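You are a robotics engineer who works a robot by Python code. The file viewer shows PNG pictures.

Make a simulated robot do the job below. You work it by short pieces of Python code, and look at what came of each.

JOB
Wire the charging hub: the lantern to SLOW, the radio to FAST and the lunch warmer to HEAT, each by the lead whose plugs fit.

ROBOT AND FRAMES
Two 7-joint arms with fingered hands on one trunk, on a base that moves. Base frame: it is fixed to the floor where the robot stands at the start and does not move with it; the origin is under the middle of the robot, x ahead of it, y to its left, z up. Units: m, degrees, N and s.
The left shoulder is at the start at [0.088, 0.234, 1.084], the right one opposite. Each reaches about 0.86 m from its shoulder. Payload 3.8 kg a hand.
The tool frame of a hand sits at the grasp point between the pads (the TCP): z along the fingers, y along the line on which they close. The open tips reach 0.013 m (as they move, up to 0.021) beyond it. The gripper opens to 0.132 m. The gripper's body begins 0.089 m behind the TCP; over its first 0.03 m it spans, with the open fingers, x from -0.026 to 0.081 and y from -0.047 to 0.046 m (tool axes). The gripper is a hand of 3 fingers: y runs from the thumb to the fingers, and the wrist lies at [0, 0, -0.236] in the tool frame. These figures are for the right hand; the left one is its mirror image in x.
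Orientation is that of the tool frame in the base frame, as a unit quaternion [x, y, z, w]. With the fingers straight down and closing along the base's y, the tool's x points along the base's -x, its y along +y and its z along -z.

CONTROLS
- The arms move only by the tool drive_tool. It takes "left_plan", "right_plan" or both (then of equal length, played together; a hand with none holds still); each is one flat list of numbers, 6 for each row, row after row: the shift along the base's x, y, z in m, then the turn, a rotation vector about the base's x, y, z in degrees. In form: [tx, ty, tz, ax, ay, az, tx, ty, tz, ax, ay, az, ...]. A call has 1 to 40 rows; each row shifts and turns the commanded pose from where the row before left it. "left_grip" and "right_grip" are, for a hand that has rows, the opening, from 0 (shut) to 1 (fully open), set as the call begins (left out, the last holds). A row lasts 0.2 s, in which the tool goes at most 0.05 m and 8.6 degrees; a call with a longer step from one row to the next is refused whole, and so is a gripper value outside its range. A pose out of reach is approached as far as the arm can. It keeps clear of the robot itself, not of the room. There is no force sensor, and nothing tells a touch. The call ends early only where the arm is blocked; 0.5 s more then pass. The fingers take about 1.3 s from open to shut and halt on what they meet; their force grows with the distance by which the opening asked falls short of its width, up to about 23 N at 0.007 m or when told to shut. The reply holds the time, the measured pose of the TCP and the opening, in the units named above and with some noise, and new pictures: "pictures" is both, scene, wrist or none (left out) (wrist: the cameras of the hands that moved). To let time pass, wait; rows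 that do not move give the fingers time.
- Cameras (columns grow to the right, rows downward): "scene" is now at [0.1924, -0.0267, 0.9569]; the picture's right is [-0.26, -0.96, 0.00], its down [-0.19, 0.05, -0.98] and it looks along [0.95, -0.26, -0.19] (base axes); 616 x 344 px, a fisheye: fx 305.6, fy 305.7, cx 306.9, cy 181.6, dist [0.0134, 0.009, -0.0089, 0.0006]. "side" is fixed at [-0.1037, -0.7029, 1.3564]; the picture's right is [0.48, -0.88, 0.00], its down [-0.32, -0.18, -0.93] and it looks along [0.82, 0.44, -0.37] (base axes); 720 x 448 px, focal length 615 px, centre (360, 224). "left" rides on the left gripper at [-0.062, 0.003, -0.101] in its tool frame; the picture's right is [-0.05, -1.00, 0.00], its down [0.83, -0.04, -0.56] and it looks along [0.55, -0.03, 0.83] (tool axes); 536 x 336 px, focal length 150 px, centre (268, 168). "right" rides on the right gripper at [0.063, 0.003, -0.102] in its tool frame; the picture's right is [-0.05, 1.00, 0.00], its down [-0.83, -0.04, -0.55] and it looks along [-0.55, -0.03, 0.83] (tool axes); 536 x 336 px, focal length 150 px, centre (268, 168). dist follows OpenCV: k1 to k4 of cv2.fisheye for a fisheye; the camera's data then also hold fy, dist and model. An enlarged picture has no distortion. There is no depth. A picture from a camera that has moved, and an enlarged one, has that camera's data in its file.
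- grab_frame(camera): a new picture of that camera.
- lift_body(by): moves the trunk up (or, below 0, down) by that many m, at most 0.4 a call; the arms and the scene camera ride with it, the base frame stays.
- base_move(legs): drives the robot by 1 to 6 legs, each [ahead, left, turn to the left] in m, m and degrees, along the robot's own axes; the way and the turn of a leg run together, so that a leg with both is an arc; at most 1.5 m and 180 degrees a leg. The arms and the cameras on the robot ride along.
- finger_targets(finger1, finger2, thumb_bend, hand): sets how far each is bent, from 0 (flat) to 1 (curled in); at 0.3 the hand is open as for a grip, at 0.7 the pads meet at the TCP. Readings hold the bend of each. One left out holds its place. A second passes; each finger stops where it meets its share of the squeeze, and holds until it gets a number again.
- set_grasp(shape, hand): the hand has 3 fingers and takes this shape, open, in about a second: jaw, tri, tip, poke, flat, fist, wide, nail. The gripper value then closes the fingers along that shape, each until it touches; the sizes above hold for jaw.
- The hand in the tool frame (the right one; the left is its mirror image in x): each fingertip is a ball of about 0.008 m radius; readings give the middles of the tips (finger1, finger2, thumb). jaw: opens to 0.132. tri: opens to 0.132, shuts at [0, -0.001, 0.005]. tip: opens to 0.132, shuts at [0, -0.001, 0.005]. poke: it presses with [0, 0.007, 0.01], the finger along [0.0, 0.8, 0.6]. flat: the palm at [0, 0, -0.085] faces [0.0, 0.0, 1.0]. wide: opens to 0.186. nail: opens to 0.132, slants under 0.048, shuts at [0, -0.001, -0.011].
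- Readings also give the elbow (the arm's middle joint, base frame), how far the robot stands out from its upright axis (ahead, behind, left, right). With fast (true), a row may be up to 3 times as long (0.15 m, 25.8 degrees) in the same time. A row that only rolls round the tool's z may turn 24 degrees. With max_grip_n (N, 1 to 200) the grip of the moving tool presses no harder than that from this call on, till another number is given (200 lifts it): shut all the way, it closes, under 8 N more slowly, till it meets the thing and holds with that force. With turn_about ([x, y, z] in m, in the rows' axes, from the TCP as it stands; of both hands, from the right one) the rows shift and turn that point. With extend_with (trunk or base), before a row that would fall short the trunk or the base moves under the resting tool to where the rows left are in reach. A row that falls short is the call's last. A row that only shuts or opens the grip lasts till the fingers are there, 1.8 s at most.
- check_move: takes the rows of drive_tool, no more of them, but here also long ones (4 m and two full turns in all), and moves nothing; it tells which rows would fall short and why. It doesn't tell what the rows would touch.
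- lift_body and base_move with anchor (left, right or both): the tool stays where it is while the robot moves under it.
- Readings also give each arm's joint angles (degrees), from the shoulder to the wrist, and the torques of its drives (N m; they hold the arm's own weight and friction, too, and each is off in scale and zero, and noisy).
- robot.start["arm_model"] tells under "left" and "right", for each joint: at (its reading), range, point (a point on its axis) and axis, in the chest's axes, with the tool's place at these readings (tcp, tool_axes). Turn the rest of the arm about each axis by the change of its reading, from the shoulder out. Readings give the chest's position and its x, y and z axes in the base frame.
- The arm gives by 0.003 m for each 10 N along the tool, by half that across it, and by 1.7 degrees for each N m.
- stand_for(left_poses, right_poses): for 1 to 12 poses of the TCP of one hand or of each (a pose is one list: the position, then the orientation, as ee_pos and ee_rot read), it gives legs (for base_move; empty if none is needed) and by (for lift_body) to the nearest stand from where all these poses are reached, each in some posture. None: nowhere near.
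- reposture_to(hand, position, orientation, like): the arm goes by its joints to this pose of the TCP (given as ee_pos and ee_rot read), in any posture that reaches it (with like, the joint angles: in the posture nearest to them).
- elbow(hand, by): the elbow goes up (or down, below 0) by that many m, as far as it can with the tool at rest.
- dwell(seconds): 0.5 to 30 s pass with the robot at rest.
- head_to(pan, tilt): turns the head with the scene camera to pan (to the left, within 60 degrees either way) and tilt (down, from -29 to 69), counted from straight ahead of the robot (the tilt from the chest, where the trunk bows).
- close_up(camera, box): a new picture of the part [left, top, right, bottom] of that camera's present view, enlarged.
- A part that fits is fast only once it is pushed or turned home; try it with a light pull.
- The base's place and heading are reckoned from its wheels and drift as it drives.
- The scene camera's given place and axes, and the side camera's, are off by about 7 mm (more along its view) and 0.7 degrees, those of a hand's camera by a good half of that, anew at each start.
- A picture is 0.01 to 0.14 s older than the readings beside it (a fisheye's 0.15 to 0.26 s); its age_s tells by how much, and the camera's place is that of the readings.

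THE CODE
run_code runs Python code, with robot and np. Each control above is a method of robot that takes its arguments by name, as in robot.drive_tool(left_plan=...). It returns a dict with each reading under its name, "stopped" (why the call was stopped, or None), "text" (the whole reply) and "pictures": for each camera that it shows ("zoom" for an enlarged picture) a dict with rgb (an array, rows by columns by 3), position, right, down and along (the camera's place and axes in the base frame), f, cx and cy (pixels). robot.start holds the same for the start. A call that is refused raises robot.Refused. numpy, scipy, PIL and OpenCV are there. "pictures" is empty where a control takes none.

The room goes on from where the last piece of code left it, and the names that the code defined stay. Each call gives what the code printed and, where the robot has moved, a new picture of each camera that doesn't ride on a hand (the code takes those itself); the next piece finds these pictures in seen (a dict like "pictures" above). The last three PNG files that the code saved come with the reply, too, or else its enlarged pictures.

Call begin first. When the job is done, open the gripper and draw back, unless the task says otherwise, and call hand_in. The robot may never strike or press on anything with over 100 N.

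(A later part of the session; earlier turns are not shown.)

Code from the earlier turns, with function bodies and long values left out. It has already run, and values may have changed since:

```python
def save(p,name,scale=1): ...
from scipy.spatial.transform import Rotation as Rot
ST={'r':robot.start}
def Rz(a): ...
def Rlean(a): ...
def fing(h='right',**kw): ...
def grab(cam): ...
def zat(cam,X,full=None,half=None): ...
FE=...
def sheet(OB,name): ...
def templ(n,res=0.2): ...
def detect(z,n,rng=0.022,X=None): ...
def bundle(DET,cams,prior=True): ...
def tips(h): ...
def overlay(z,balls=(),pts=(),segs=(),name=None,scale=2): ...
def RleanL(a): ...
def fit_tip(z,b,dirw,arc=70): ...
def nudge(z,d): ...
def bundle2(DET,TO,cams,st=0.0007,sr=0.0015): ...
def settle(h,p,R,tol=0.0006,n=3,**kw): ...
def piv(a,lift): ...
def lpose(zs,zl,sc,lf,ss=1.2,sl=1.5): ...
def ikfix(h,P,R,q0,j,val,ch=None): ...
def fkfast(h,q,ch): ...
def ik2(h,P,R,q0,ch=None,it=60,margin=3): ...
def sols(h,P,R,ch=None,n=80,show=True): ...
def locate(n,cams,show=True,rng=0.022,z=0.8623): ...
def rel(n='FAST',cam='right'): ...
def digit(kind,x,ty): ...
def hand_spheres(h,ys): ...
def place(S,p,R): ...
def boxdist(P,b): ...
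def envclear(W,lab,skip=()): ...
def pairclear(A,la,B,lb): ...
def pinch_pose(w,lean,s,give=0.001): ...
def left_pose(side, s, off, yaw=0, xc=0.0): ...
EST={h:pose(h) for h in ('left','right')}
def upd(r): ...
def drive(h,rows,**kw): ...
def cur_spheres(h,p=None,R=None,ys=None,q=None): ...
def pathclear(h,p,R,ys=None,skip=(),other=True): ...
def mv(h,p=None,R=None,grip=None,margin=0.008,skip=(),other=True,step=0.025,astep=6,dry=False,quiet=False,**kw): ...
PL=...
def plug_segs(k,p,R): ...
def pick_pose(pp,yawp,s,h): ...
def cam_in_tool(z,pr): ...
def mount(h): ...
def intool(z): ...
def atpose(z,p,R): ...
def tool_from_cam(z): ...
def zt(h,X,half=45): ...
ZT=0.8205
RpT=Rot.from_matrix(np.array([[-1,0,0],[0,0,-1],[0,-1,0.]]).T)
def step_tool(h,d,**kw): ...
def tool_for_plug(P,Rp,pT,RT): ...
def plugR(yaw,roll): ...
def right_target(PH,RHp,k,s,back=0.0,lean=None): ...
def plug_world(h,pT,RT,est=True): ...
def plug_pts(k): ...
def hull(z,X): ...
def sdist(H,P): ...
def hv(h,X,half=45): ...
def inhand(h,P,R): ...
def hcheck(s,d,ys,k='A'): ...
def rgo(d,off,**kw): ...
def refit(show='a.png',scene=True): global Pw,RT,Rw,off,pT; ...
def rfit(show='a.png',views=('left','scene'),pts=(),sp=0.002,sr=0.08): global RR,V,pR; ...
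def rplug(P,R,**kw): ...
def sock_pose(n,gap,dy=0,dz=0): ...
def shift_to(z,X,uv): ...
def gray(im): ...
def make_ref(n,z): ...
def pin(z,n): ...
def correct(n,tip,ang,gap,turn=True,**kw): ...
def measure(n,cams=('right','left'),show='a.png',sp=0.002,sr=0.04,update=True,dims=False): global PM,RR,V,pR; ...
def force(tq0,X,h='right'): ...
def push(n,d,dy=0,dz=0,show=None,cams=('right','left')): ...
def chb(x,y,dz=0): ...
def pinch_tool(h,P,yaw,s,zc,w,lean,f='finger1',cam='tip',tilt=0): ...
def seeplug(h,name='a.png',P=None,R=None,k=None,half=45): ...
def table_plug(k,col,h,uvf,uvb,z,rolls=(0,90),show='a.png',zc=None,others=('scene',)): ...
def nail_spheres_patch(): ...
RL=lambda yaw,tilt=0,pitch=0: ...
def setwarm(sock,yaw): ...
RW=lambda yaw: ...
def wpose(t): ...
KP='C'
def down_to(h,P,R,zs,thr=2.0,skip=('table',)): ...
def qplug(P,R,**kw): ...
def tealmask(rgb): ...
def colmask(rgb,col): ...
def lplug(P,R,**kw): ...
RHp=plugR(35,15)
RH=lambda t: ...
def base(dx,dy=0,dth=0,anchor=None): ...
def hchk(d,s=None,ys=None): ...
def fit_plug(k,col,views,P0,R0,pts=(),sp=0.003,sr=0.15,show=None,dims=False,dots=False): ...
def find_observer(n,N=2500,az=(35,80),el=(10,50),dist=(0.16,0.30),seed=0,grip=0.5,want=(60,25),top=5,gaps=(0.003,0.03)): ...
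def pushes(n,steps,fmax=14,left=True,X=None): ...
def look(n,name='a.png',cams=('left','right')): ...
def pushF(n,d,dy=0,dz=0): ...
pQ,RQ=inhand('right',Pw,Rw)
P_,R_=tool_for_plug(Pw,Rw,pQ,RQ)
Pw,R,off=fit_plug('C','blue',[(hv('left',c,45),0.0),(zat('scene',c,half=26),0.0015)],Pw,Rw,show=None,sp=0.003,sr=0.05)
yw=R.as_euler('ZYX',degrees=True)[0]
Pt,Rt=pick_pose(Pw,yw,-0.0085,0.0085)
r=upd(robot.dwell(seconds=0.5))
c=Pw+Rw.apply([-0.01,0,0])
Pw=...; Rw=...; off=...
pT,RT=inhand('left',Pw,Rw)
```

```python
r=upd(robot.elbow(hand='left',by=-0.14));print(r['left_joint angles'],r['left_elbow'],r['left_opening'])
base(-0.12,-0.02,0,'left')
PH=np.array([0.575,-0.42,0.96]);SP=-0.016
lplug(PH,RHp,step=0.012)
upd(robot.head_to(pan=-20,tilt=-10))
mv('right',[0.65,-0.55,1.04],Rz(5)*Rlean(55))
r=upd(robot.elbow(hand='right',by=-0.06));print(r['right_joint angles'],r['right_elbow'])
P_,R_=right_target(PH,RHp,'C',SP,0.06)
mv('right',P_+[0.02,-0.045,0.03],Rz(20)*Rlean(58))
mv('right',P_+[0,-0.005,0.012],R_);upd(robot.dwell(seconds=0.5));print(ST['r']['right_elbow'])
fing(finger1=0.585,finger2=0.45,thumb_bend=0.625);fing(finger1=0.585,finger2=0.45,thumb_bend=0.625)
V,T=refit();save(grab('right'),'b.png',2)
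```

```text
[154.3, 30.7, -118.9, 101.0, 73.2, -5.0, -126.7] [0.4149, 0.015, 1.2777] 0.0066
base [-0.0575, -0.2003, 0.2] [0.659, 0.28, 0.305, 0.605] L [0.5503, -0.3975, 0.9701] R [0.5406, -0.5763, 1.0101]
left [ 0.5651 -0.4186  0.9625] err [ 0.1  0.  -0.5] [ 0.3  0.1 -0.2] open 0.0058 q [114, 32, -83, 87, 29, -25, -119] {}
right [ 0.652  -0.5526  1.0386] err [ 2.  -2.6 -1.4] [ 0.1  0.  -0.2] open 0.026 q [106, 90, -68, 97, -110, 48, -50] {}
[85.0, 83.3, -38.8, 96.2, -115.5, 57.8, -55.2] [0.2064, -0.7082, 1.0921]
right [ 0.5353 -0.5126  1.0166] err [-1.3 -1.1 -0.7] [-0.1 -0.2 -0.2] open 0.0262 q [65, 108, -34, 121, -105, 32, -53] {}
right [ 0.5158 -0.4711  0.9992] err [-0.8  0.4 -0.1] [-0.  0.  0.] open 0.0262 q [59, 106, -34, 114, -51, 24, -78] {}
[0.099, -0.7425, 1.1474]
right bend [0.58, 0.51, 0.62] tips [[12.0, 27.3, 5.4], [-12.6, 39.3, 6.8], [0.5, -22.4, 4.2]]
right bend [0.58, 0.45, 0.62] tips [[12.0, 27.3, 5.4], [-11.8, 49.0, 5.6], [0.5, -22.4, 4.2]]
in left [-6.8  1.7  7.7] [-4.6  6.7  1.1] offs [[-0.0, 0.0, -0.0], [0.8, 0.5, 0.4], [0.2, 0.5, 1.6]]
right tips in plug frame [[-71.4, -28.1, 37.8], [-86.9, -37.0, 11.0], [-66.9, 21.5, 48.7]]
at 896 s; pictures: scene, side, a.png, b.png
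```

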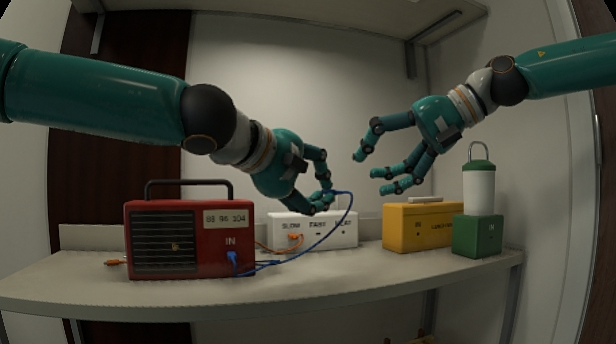

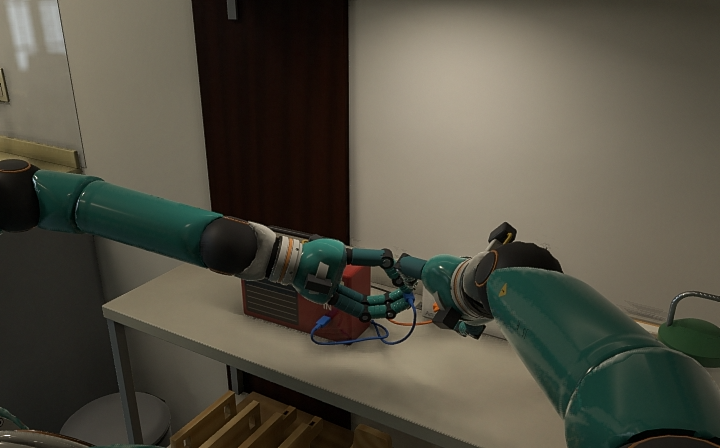

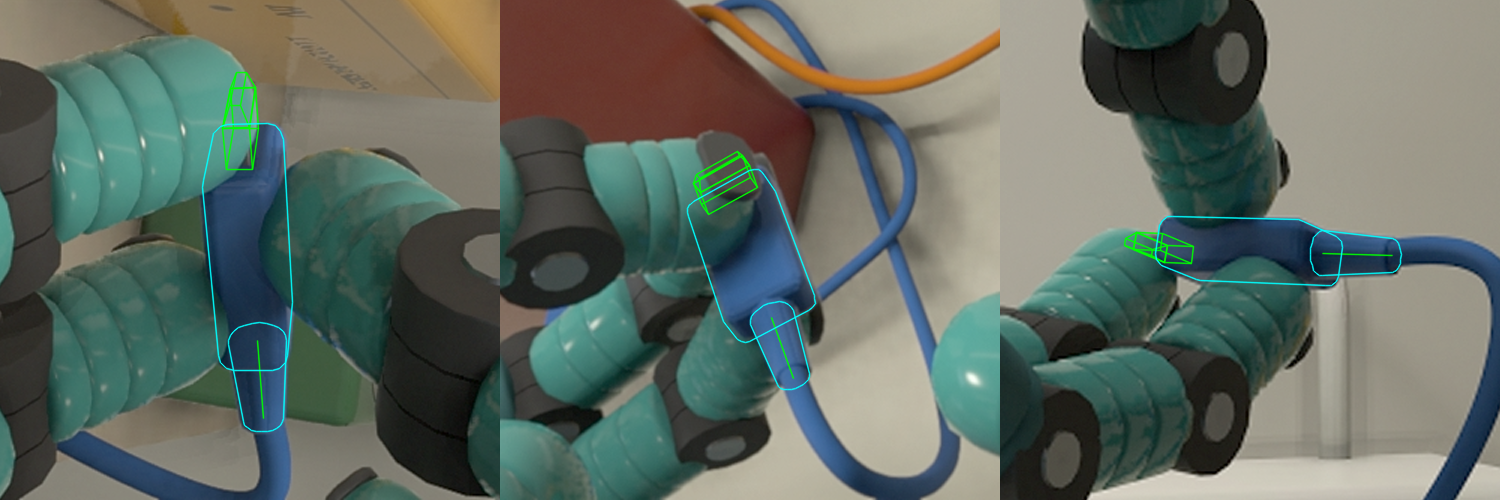

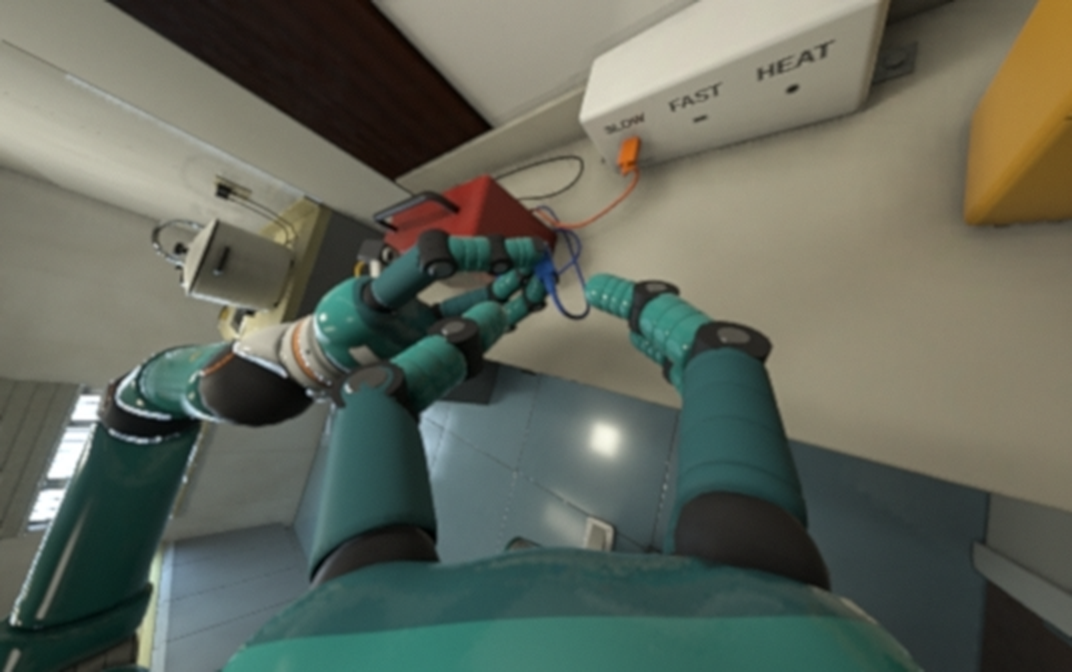

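```python
print('left tips in plug',(Rw.inv().apply(EST['left'][0]+EST['left'][1].apply(np.array(ST['r']['left_fingertips']))-Pw)*1000).round(1).tolist())
ty=pinch_pose(0.0126,60,SP)[2]
for d in [(-0.03,0,0.022),(-0.014,0,0.009),(-0.005,0.001,0.002),(0,0,0)]: hchk(d)
hchk((0,0,0),SP,[ty,0.05,ty])
rgo((-0.03,0,0.022),off[1]);rgo((-0.014,0,0.009),off[1]);upd(robot.dwell(seconds=0.5))
V,T=refit();save(hv('right',Pw+Rw.apply([-0.015,0,0]),70),'b.png',1.5)
```

```text
left tips in plug [[6.3, 4.4, -5.9], [-17.9, 4.8, -10.4], [-7.6, 3.9, 10.2]]
None [-30.   0.  22.] [(17.2, ('th', 'th')), (33.0, ('th', 'f2')), (35.2, ('f1', 'th'))]
None [-14.   0.   9.] [(4.4, ('th', 'th')), (16.0, ('th', 'f2')), (21.1, ('f1', 'f2'))]
None [-5.  1.  2.] [(3.3, ('th', 'th')), (9.9, ('th', 'f2')), (15.4, ('f1', 'f2'))]
None [0 0 0] [(1.6, ('th', 'th')), (7.9, ('th', 'f2')), (13.8, ('th', 'f1'))]
-0.016 [0 0 0] [(-1.8, ('th', 'f2')), (0.8, ('th', 'th')), (4.2, ('f1', 'f2'))]
right [ 0.5316 -0.4522  0.979 ] err [-0.2  0.7  0.8] [-0.1 -0.2 -0.1] open 0.0359 q [64, 100, -38, 114, -68, 23, -65] {}
right [ 0.5423 -0.4398  0.968 ] err [-0.9  1.3  2.3] [-0.3 -0.2 -0. ] open 0.0359 q [66, 96, -41, 113, -75, 23, -60] {}
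in left [-6.6  1.7  7.7] [-4.6  6.6  0.9] offs [[-0.0, -0.0, -0.0], [0.5, 0.1, -0.3], [0.3, 0.5, 1.5]]
right tips in plug frame [[-32.6, -27.0, 3.0], [-47.9, -36.3, -23.8], [-28.1, 22.8, 13.3]]
at 899 s; pictures: scene, side, a.png, b.png
```

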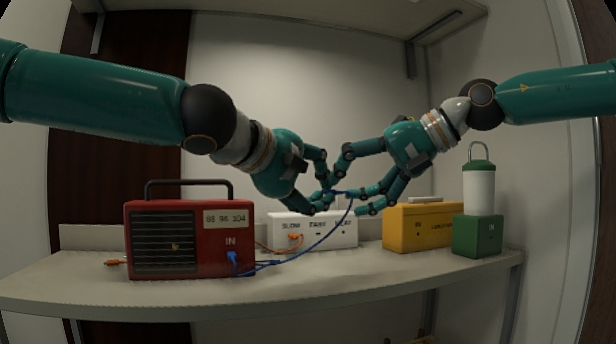

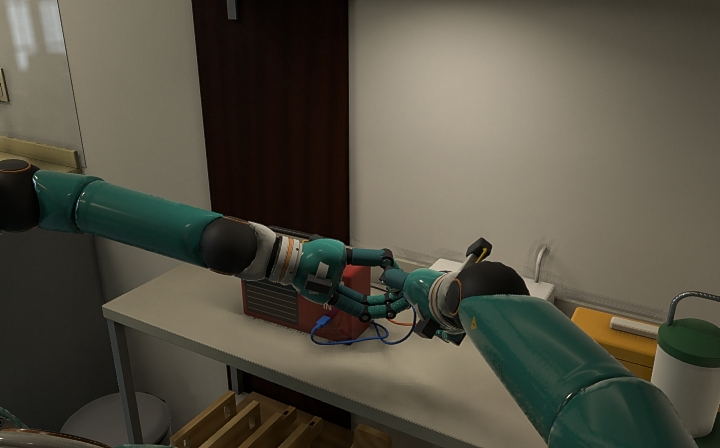

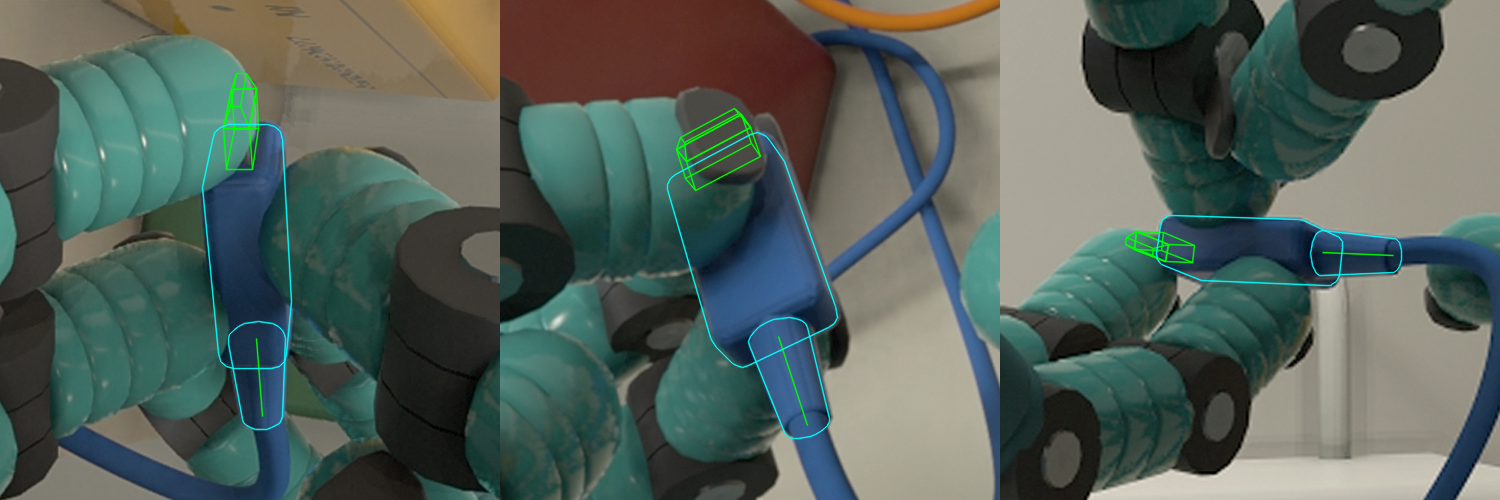

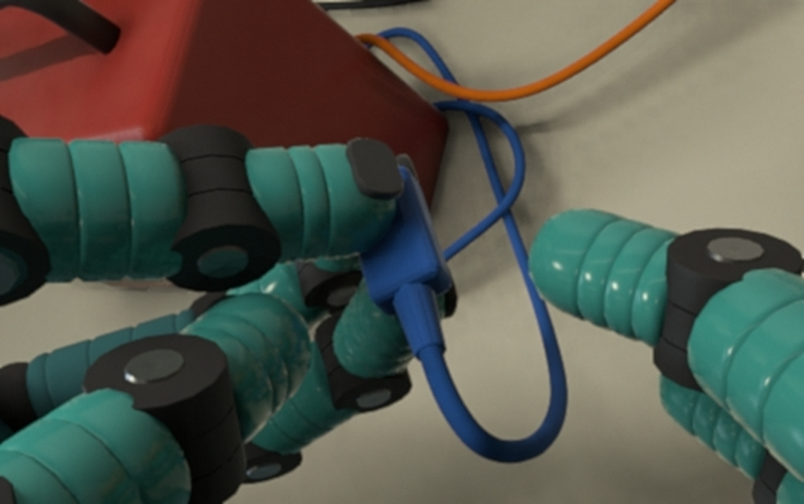

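```python
rgo((-0.005,0.001,0.0025),off[1]);rgo((0,0.0005,0.0012),off[1]);upd(robot.dwell(seconds=0.5))
fing(finger1=0.65,thumb_bend=0.655)
V,T=refit()
def closed_tips():
    # where the tips will be once closed on the plug (plug frame), from their present places
    p,R=EST['right'];Tp=Rw.inv().apply(p+off[1]+R.apply(np.array(ST['r']['right_fingertips']))-Pw);y=Rw.inv().apply(R.apply([0,1,0]));w=PL[KP]['W']/2+0.0062
    f=Tp[0]+y*(-w-Tp[0][1])/y[1];t=Tp[2]+y*(w-Tp[2][1])/y[1];print('closed F1',(f*1000).round(1),'thumb',(t*1000).round(1),'gaps',round((-w-Tp[0][1])*1000,1),round((Tp[2][1]-w)*1000,1));return f,t
f,t=closed_tips()
```

```text
right [ 0.5489 -0.4349  0.9615] err [-0.3 -1.4  1.1] [-0.3 -0.1  0.1] open 0.0359 q [68, 94, -42, 113, -79, 24, -57] {}
right [ 0.5534 -0.4304  0.9572] err [-0.1  0.4 -1.9] [ 0.2  0.3 -0.2] open 0.0359 q [68, 92, -42, 112, -81, 24, -55] {}
right bend [0.64, 0.45, 0.65] tips [[12.2, 16.2, 4.5], [-11.8, 49.0, 5.6], [-0.6, -18.0, 4.1]]
in left [-6.7  1.5  8. ] [-5.2  6.3  1.1] offs [[-0.0, -0.0, -0.0], [0.5, 0.2, -0.3], [0.4, 0.4, 1.4]]
right tips in plug frame [[-16.8, -16.4, -1.0], [-34.1, -35.0, -32.7], [-15.3, 20.0, 2.6]]
closed F1 [-15.9 -12.5   0.7] thumb [-17.2  12.5  -0.6] gaps 3.9 7.5
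at 902 s; pictures: scene, side, a.png
```

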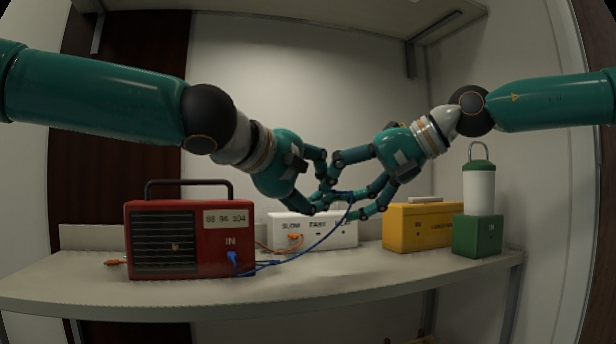

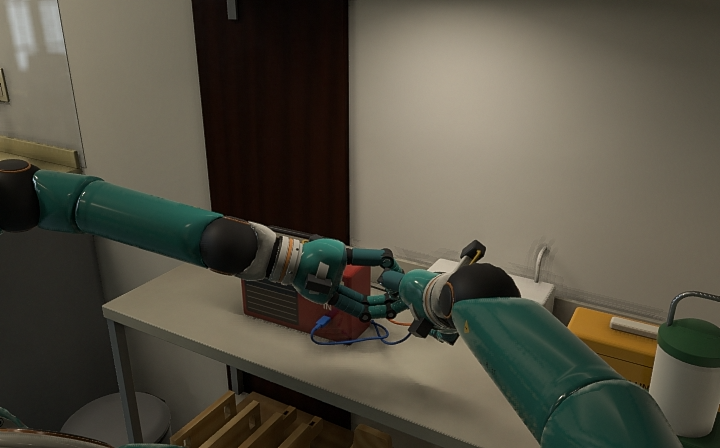

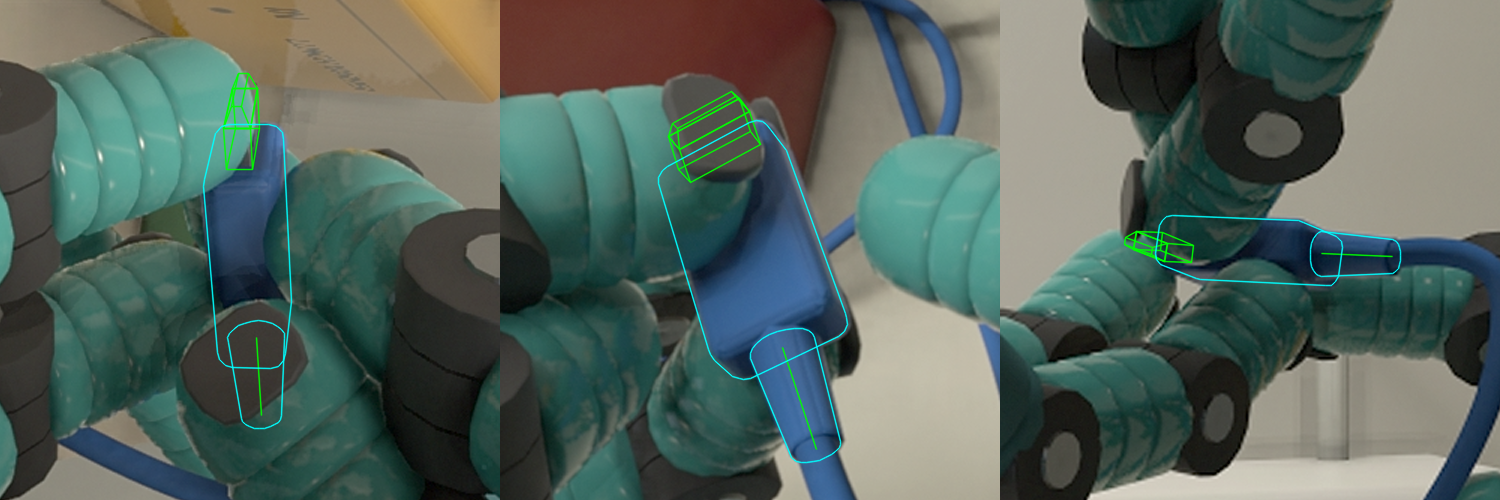

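```python
drive('right',[list(Rw.apply([0.0005,-0.0012,-0.0002]))+[0,0,0]],max_grip_n=200);upd(robot.dwell(seconds=0.5))
fing(finger1=0.77,thumb_bend=0.77)
V,T=refit('b.png')
```

```text
right bend [0.66, 0.45, 0.69] tips [[12.7, 13.9, 5.5], [-11.8, 49.0, 5.6], [0.3, -6.5, 0.8]]
in left [-5.9  1.3  8.9] [-5.1  6.4  9. ] offs [[-0.0, 0.0, -0.0], [0.9, 1.1, 0.8], [0.6, 0.8, 1.5]]
right tips in plug frame [[-14.6, -12.3, 0.4], [-36.2, -29.7, -32.1], [-16.4, 12.0, 1.3]]
at 905 s; pictures: scene, side, b.png
```

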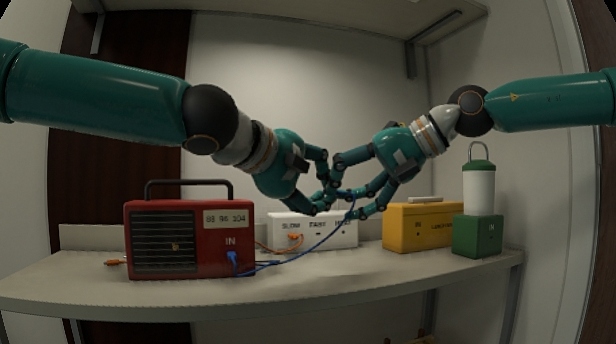

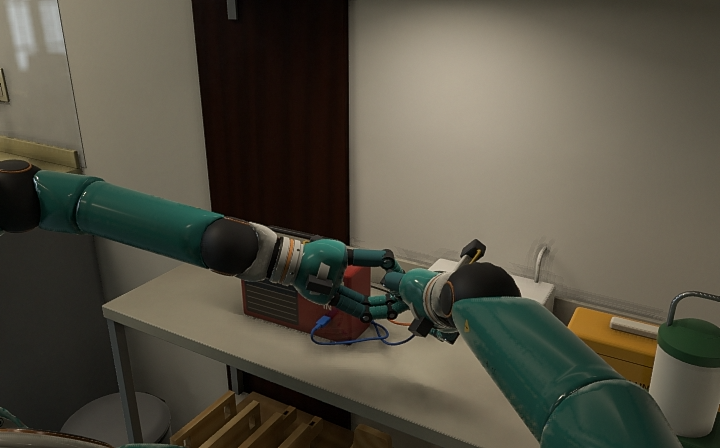

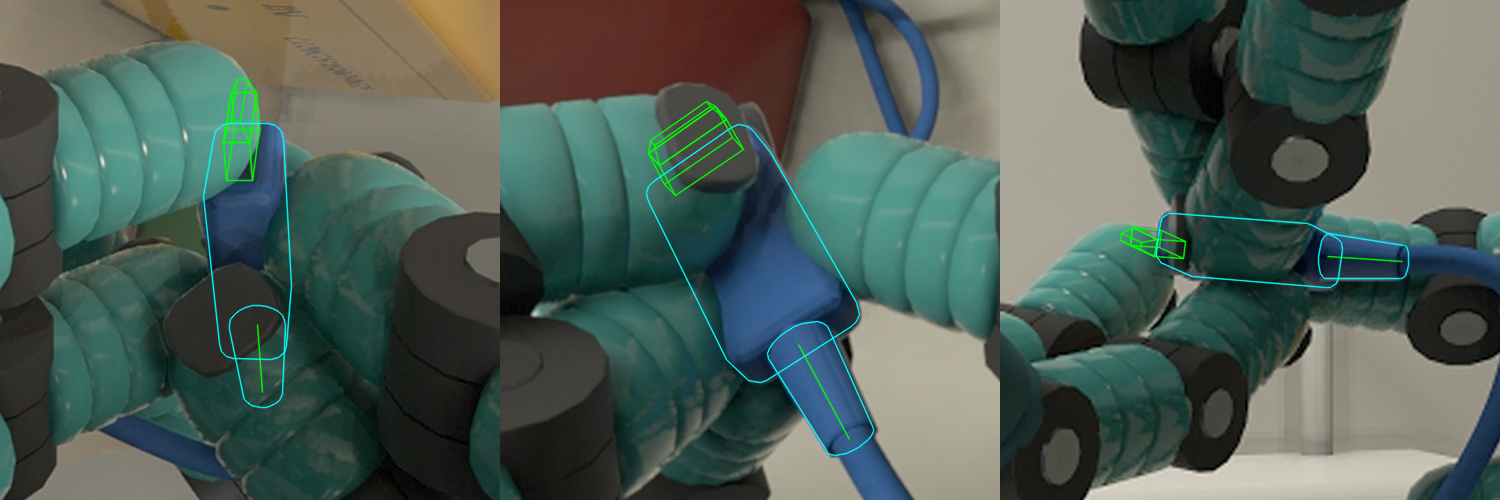

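```python
pR,RR=inhand('right',Pw-off[1],Rw)
fing('left',thumb_bend=0.62);fing('left',finger1=0.60,finger2=0.60,thumb_bend=0.55)
p,R=EST['left'];mv('left',p+R.apply([0,0,-0.02])+Rw.apply([0.004,0,0]),other=False,step=0.006)
p,R=EST['left'];mv('left',p+R.apply([0,0,-0.035]),other=False,step=0.01)
fing(finger2=0.60);fing(finger2=0.60)
off=rfit(sp=0.003,sr=0.15);off=rfit(sp=0.002,sr=0.1);save(grab('right'),'b.png',2);print(ST['r']['right_fingertips'],ST['r']['left_joint angles'])
OB=find_observer('FAST',N=3500,az=(30,85),el=(15,60),dist=(0.18,0.36),want=(60,30))
```

```text
left bend [0.7, 0.68, 0.61] tips [[-11.8, 9.6, 4.5], [11.5, 10.5, 5.5], [0.4, -20.3, 3.2]]
left bend [0.6, 0.6, 0.55] tips [[-11.9, 24.2, 4.5], [12.1, 24.0, 4.7], [0.3, -33.3, 3.9]]
left [ 0.5568 -0.3987  0.9707] err [-0.6  1.6  1.2] [ 0.1  0.1 -0. ] open 0.0435 q [114, 36, -83, 92, 28, -26, -118] {}
left [ 0.5384 -0.371   0.9809] err [-0.4  1.3 -0.4] [ 0.1  0.1 -0. ] open 0.0435 q [114, 42, -82, 101, 28, -28, -117] {}
right bend [0.65, 0.6, 0.7] tips [[11.8, 17.5, 5.1], [-11.7, 25.1, 4.3], [0.1, -2.7, -0.2]]
right bend [0.65, 0.6, 0.7] tips [[11.8, 17.5, 5.1], [-11.7, 24.7, 4.7], [0.1, -2.7, -0.2]]
in right [ 9.76 -0.81 15.71] rot vs nominal [ 5.8  1.5 18.9] offs [[-0.0, -0.0, -0.0], [0.7, 0.0, -0.5], [0.5, 0.6, 1.2]]
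tips in plug frame [[-17.3, -12.3, 0.8], [-27.6, -6.5, -20.7], [-14.8, 11.5, -0.1]]
in right [ 9.74 -0.86 15.82] rot vs nominal [ 6.   1.5 19. ] offs [[-0.0, -0.0, -0.0], [0.8, 0.1, -0.6], [0.6, 0.7, 1.2]]
tips in plug frame [[-17.5, -12.3, 0.9], [-27.7, -6.5, -20.6], [-14.9, 11.5, -0.1]]
[[0.0118, 0.0175, 0.0051], [-0.0117, 0.0247, 0.0047], [0.0001, -0.0027, -0.0002]] [113.8, 42.2, -82.0, 100.5, 27.9, -28.2, -116.9]
0.328 [ 0.672 -0.383  1.02 ] z [ 0.71 -0.52 -0.48] x [-0.21 -0.8   0.56] [118.  23. -68.  63.  53. -45. -98.] az/el/d 55 36 0.289
0.331 [ 0.663 -0.4    1.02 ] z [ 0.63 -0.54 -0.56] x [-0.49 -0.83  0.26] [ 129.   22.  -86.   56.   79.  -37. -128.] az/el/d 58 43 0.29
0.358 [ 0.679 -0.383  1.011] z [ 0.57 -0.69 -0.44] x [-0.81 -0.39 -0.43] [ 146.   18. -139.   56.   58.   12. -116.] az/el/d 69 47 0.298
0.364 [ 0.659 -0.432  1.042] z [ 0.45 -0.78 -0.43] x [-0.85 -0.22 -0.47] [ 145.   13. -139.   44.   44.   24. -105.] az/el/d 62 58 0.296
0.364 [ 0.63  -0.402  1.026] z [ 0.32 -0.76 -0.57] x [-0.9  -0.06 -0.43] [ 147.   17. -139.   48.   31.   34.  -98.] az/el/d 61 54 0.304
at 911 s; pictures: scene, side, a.png, b.png
```

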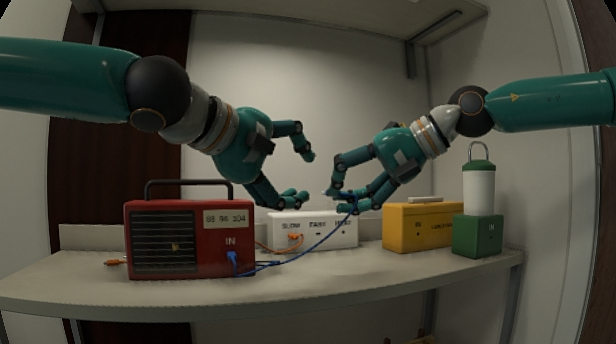

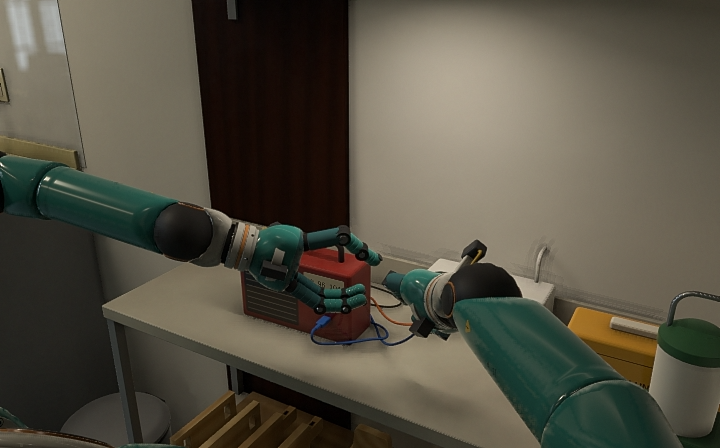

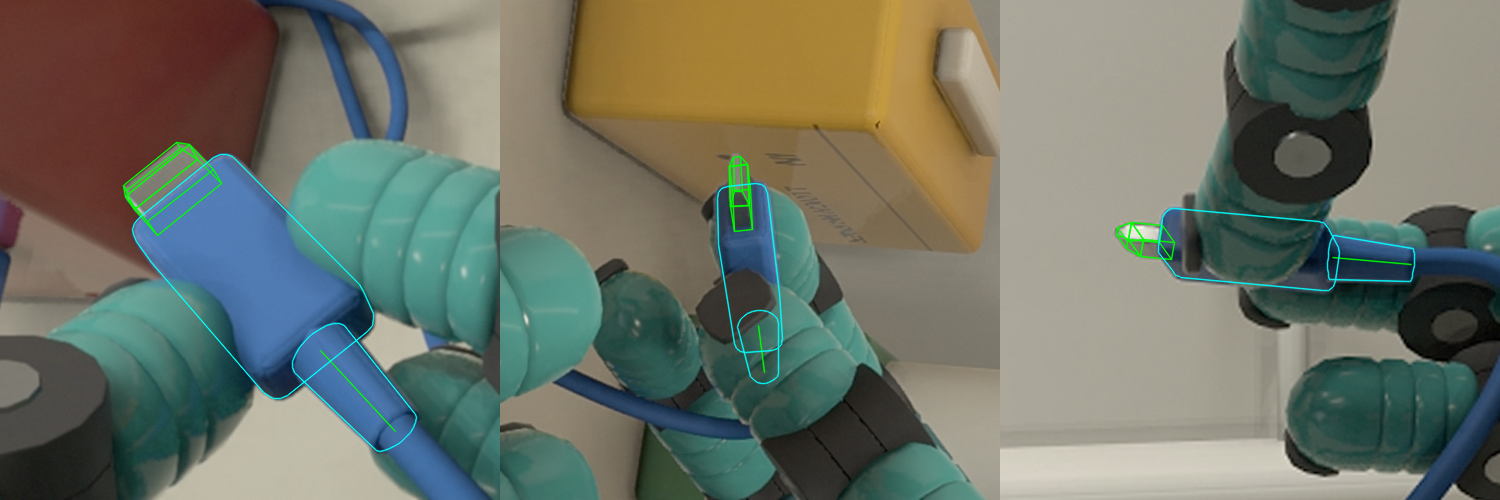

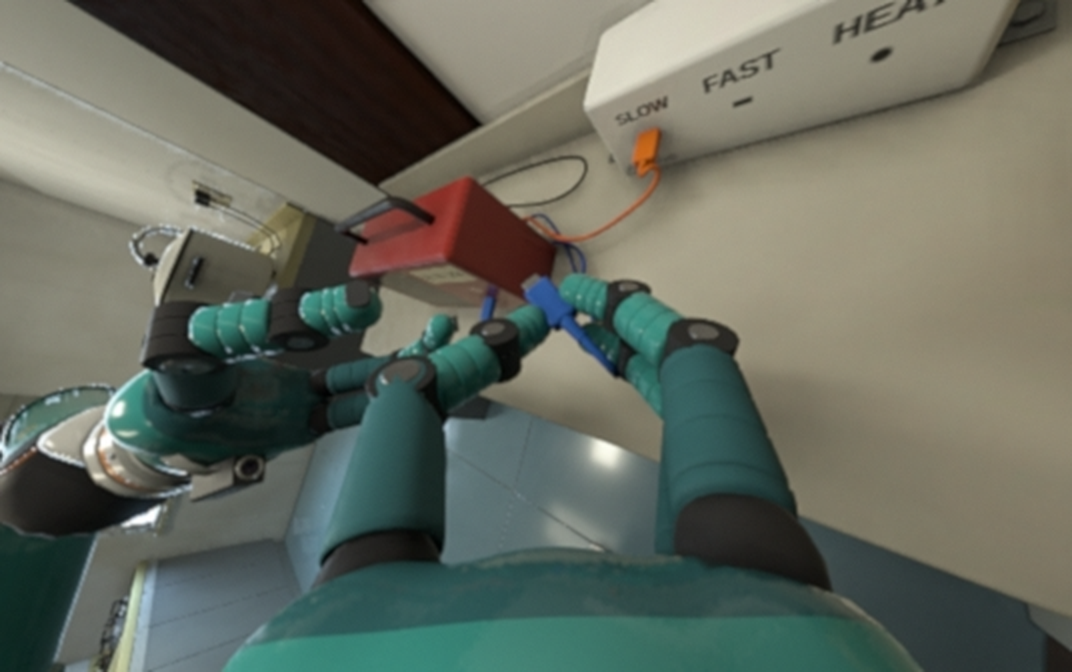

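```python
for b in (0.73,0.715):
    fing(thumb_bend=b);fing(finger1=0.80)
off=rfit(sp=0.003,sr=0.15)
```

```text
right bend [0.69, 0.6, 0.68] tips [[12.1, 9.9, 3.5], [-11.7, 24.7, 4.7], [0.2, -11.0, 3.7]]
right bend [0.66, 0.6, 0.68] tips [[12.7, 14.0, 4.5], [-11.7, 24.7, 4.7], [-0.3, -6.3, 0.0]]
right bend [0.66, 0.6, 0.7] tips [[12.7, 14.0, 4.5], [-11.7, 24.7, 4.7], [-0.3, -6.4, 6.4]]
right bend [0.71, 0.6, 0.65] tips [[12.1, 7.5, 2.3], [-11.7, 24.7, 4.7], [-0.1, -14.1, 2.0]]
in right [13.46 -7.97 14.58] rot vs nominal [-6.2 -3.6 18.6] offs [[-0.0, -0.0, -0.0], [1.5, 0.1, -0.1], [0.3, 0.1, 1.0]]
tips in plug frame [[-18.2, -7.7, -1.0], [-32.6, -5.1, -26.6], [-11.1, 16.0, 0.6]]
at 916 s; pictures: scene, side, a.png
```

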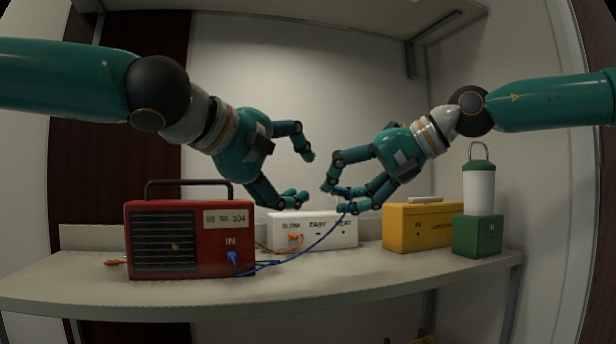

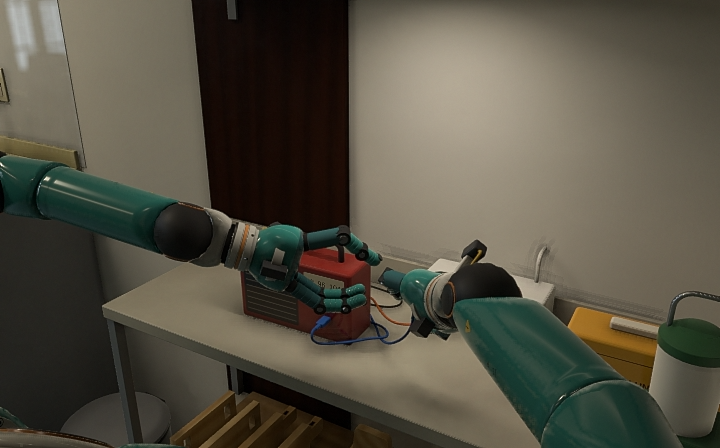

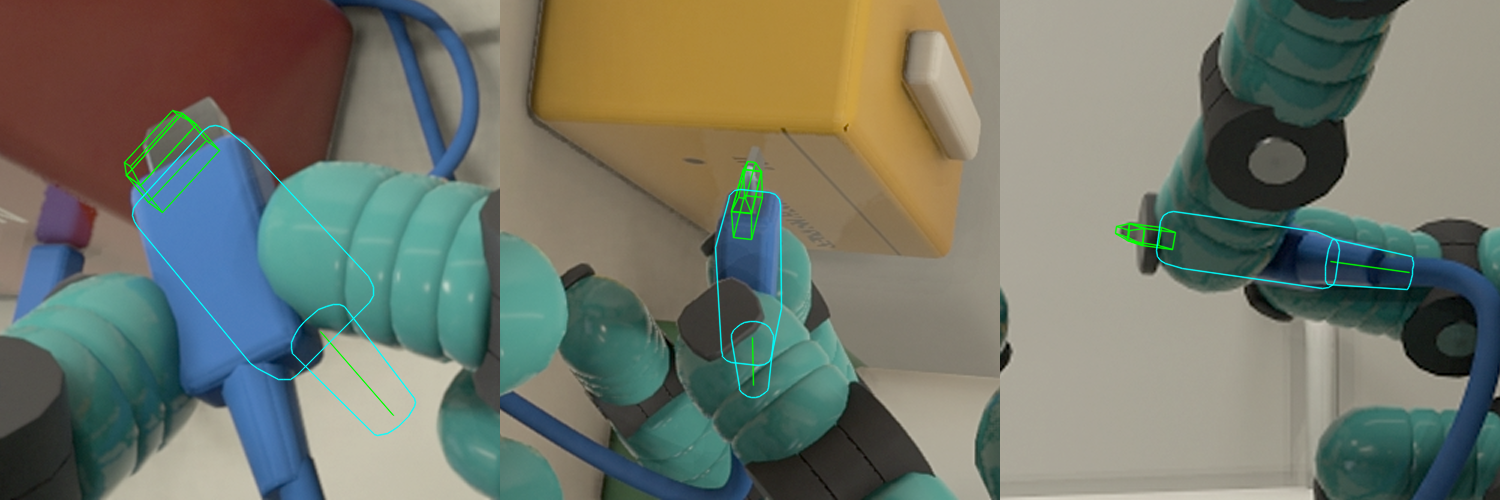

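```python
def from_tips(s,Rprev):
    T=np.array(ST['r']['right_fingertips']);y=T[2]-T[0];y/=np.linalg.norm(y);x=Rprev.apply([1,0,0]);x-=y*(x@y);x/=np.linalg.norm(x)
    R=Rot.from_matrix(np.stack([x,y,np.cross(x,y)],1));return (T[0]+T[2])/2-R.apply([s,0,0]),R
upd(robot.dwell(seconds=1.0));print(ST['r']['right_fingertips'])
pR,RR=from_tips(-0.016,pinch_pose(0.0126,60,SP)[1].inv())
off=rfit(sp=0.004,sr=0.2);off=rfit(sp=0.002,sr=0.1);save(grab('right'),'b.png',2)
```

```text
[[0.0121, 0.0075, 0.0023], [-0.0117, 0.0247, 0.0047], [-0.0001, -0.0141, 0.002]]
in right [14.09 -6.42 15.01] rot vs nominal [-4.  -5.1 -1.9] offs [[-0.0, -0.0, -0.0], [0.6, 0.1, -0.4], [0.7, 1.1, 1.5]]
tips in plug frame [[-14.7, -12.0, -0.1], [-29.3, -15.2, -25.5], [-16.3, 12.7, 0.9]]
in right [14.1  -6.43 14.96] rot vs nominal [-3.7 -4.9 -1.8] offs [[-0.0, -0.0, -0.0], [0.6, 0.0, -0.3], [0.7, 1.0, 1.6]]
tips in plug frame [[-14.7, -12.0, -0.1], [-29.2, -15.3, -25.5], [-16.3, 12.8, 0.7]]
at 917 s; pictures: scene, side, a.png, b.png
```

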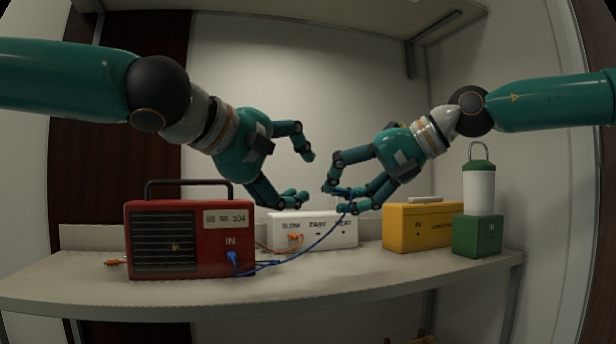

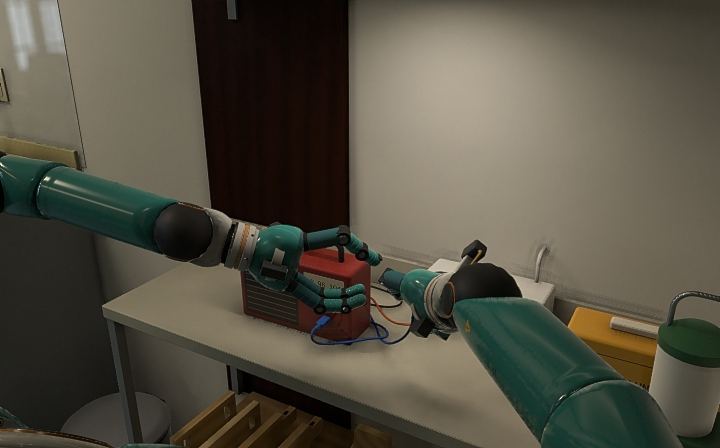

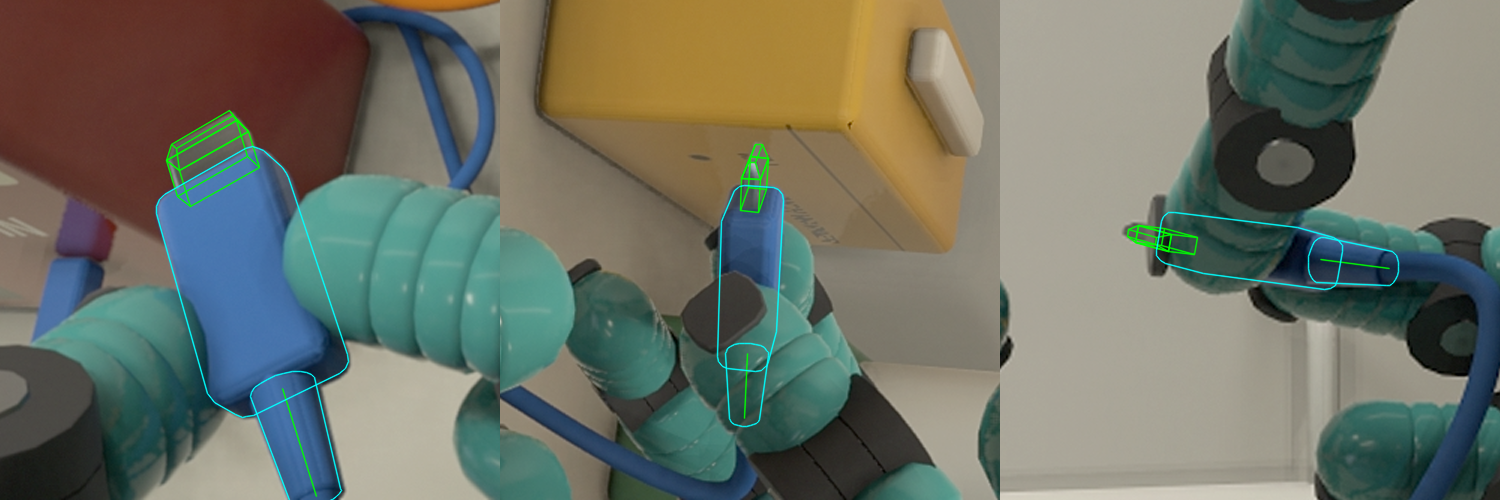

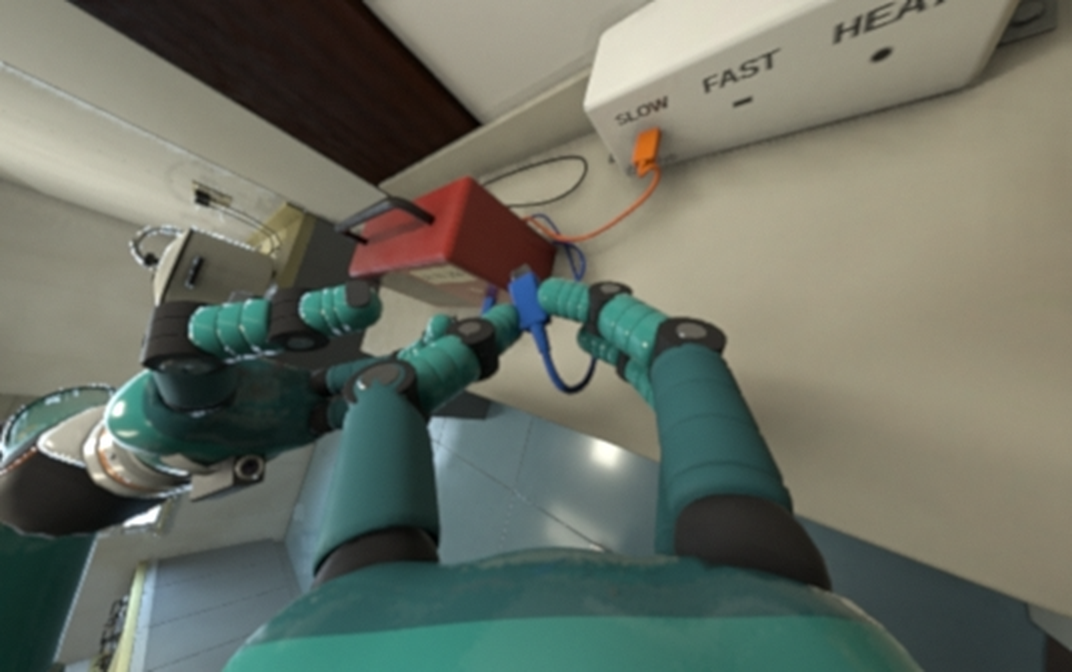

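```python
fing(finger2=0.65)
rplug([0.62,-0.47,0.925],plugR(12,5),step=0.012)
OB=find_observer('FAST',N=3000,az=(35,85),el=(15,50),dist=(0.2,0.34),want=(62,30),top=3)
_,pO,RO=OB[0][:3]
mv('left',[0.56,-0.33,1.05],Rot.from_rotvec(0.5*(RO*EST['left'][1].inv()).as_rotvec())*EST['left'][1],grip=0.5)
mv('left',pO,RO)
r=upd(robot.elbow(hand='right',by=0.04));print(r['right_joint angles'],r['right_elbow'])
rplug(*sock_pose('FAST',0.035,dz=0.012),step=0.012);upd(robot.dwell(seconds=0.5))
save(grab('left'),'a.png',2);save(grab('right'),'b.png',2)
S=FE['FAST'][0];zr=hv('right',S+[0,0,0.01],45);zl=hv('left',S+[0,0,0.01],45)
for z in (zr,zl): print(detect(z,'FAST',0.012))
```

```text
right bend [0.71, 0.65, 0.65] tips [[12.1, 7.5, 2.3], [-11.7, 15.4, 4.1], [-0.1, -14.1, 2.0]]
right [ 0.5987 -0.4742  0.9204] err [-0.5 -0.4 -0.5] [-0.1 -0.1  0.1] open 0.0098 q [73, 86, -47, 111, -124, 38, -12] {}
0.296 [ 0.655 -0.41   0.998] z [ 0.57 -0.68 -0.47] x [-0.63 -0.72  0.29] [ 127.   25.  -93.   60.   85.  -21. -134.] az/el/d 59 38 0.264
0.302 [ 0.629 -0.391  0.974] z [ 0.41 -0.65 -0.64] x [-0.64 -0.71  0.3 ] [ 128.   26.  -93.   58.  110.  -33. -158.] az/el/d 58 35 0.275
0.31 [ 0.654 -0.387  1.002] z [ 0.62 -0.65 -0.44] x [-0.63 -0.75  0.21] [ 125.   30.  -89.   68.   64.  -25. -121.] az/el/d 60 36 0.285
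left [ 0.5604 -0.3287  1.0506] err [0.4 1.3 0.6] [-0.1 -0.   0.2] open 0.0655 q [127, 50, -84, 101, 54, -29, -117] {}
left [ 0.654  -0.4086  0.9972] err [-1.3  1.1 -0.7] [-0.1 -0.1 -0. ] open 0.0655 q [126, 26, -87, 61, 81, -25, -135] {}
[89.0, 90.1, -67.7, 111.5, -126.3, 31.9, -3.9] [0.1822, -0.7155, 1.1086]
right [ 0.674  -0.4744  0.8701] err [0.3 0.1 0.9] [-0.1 -0.1 -0.1] open 0.0098 q [88, 72, -66, 97, -145, 47, 8] {'table': (22, 'f2', 1.0), 'aplug': (17, 'th', 1.0), 'other': (20, 'th/f2', 0.57)}
(array([293.3465, 206.5252]), 0.9740428328514099, (np.float32(-0.0015609488), np.float32(-0.00031519774)))
(array([246.1472, 150.2171]), 0.9733943939208984, (np.float32(-0.0023218254), np.float32(0.0027055824)))
at 926 s; pictures: scene, side, a.png, b.png
```

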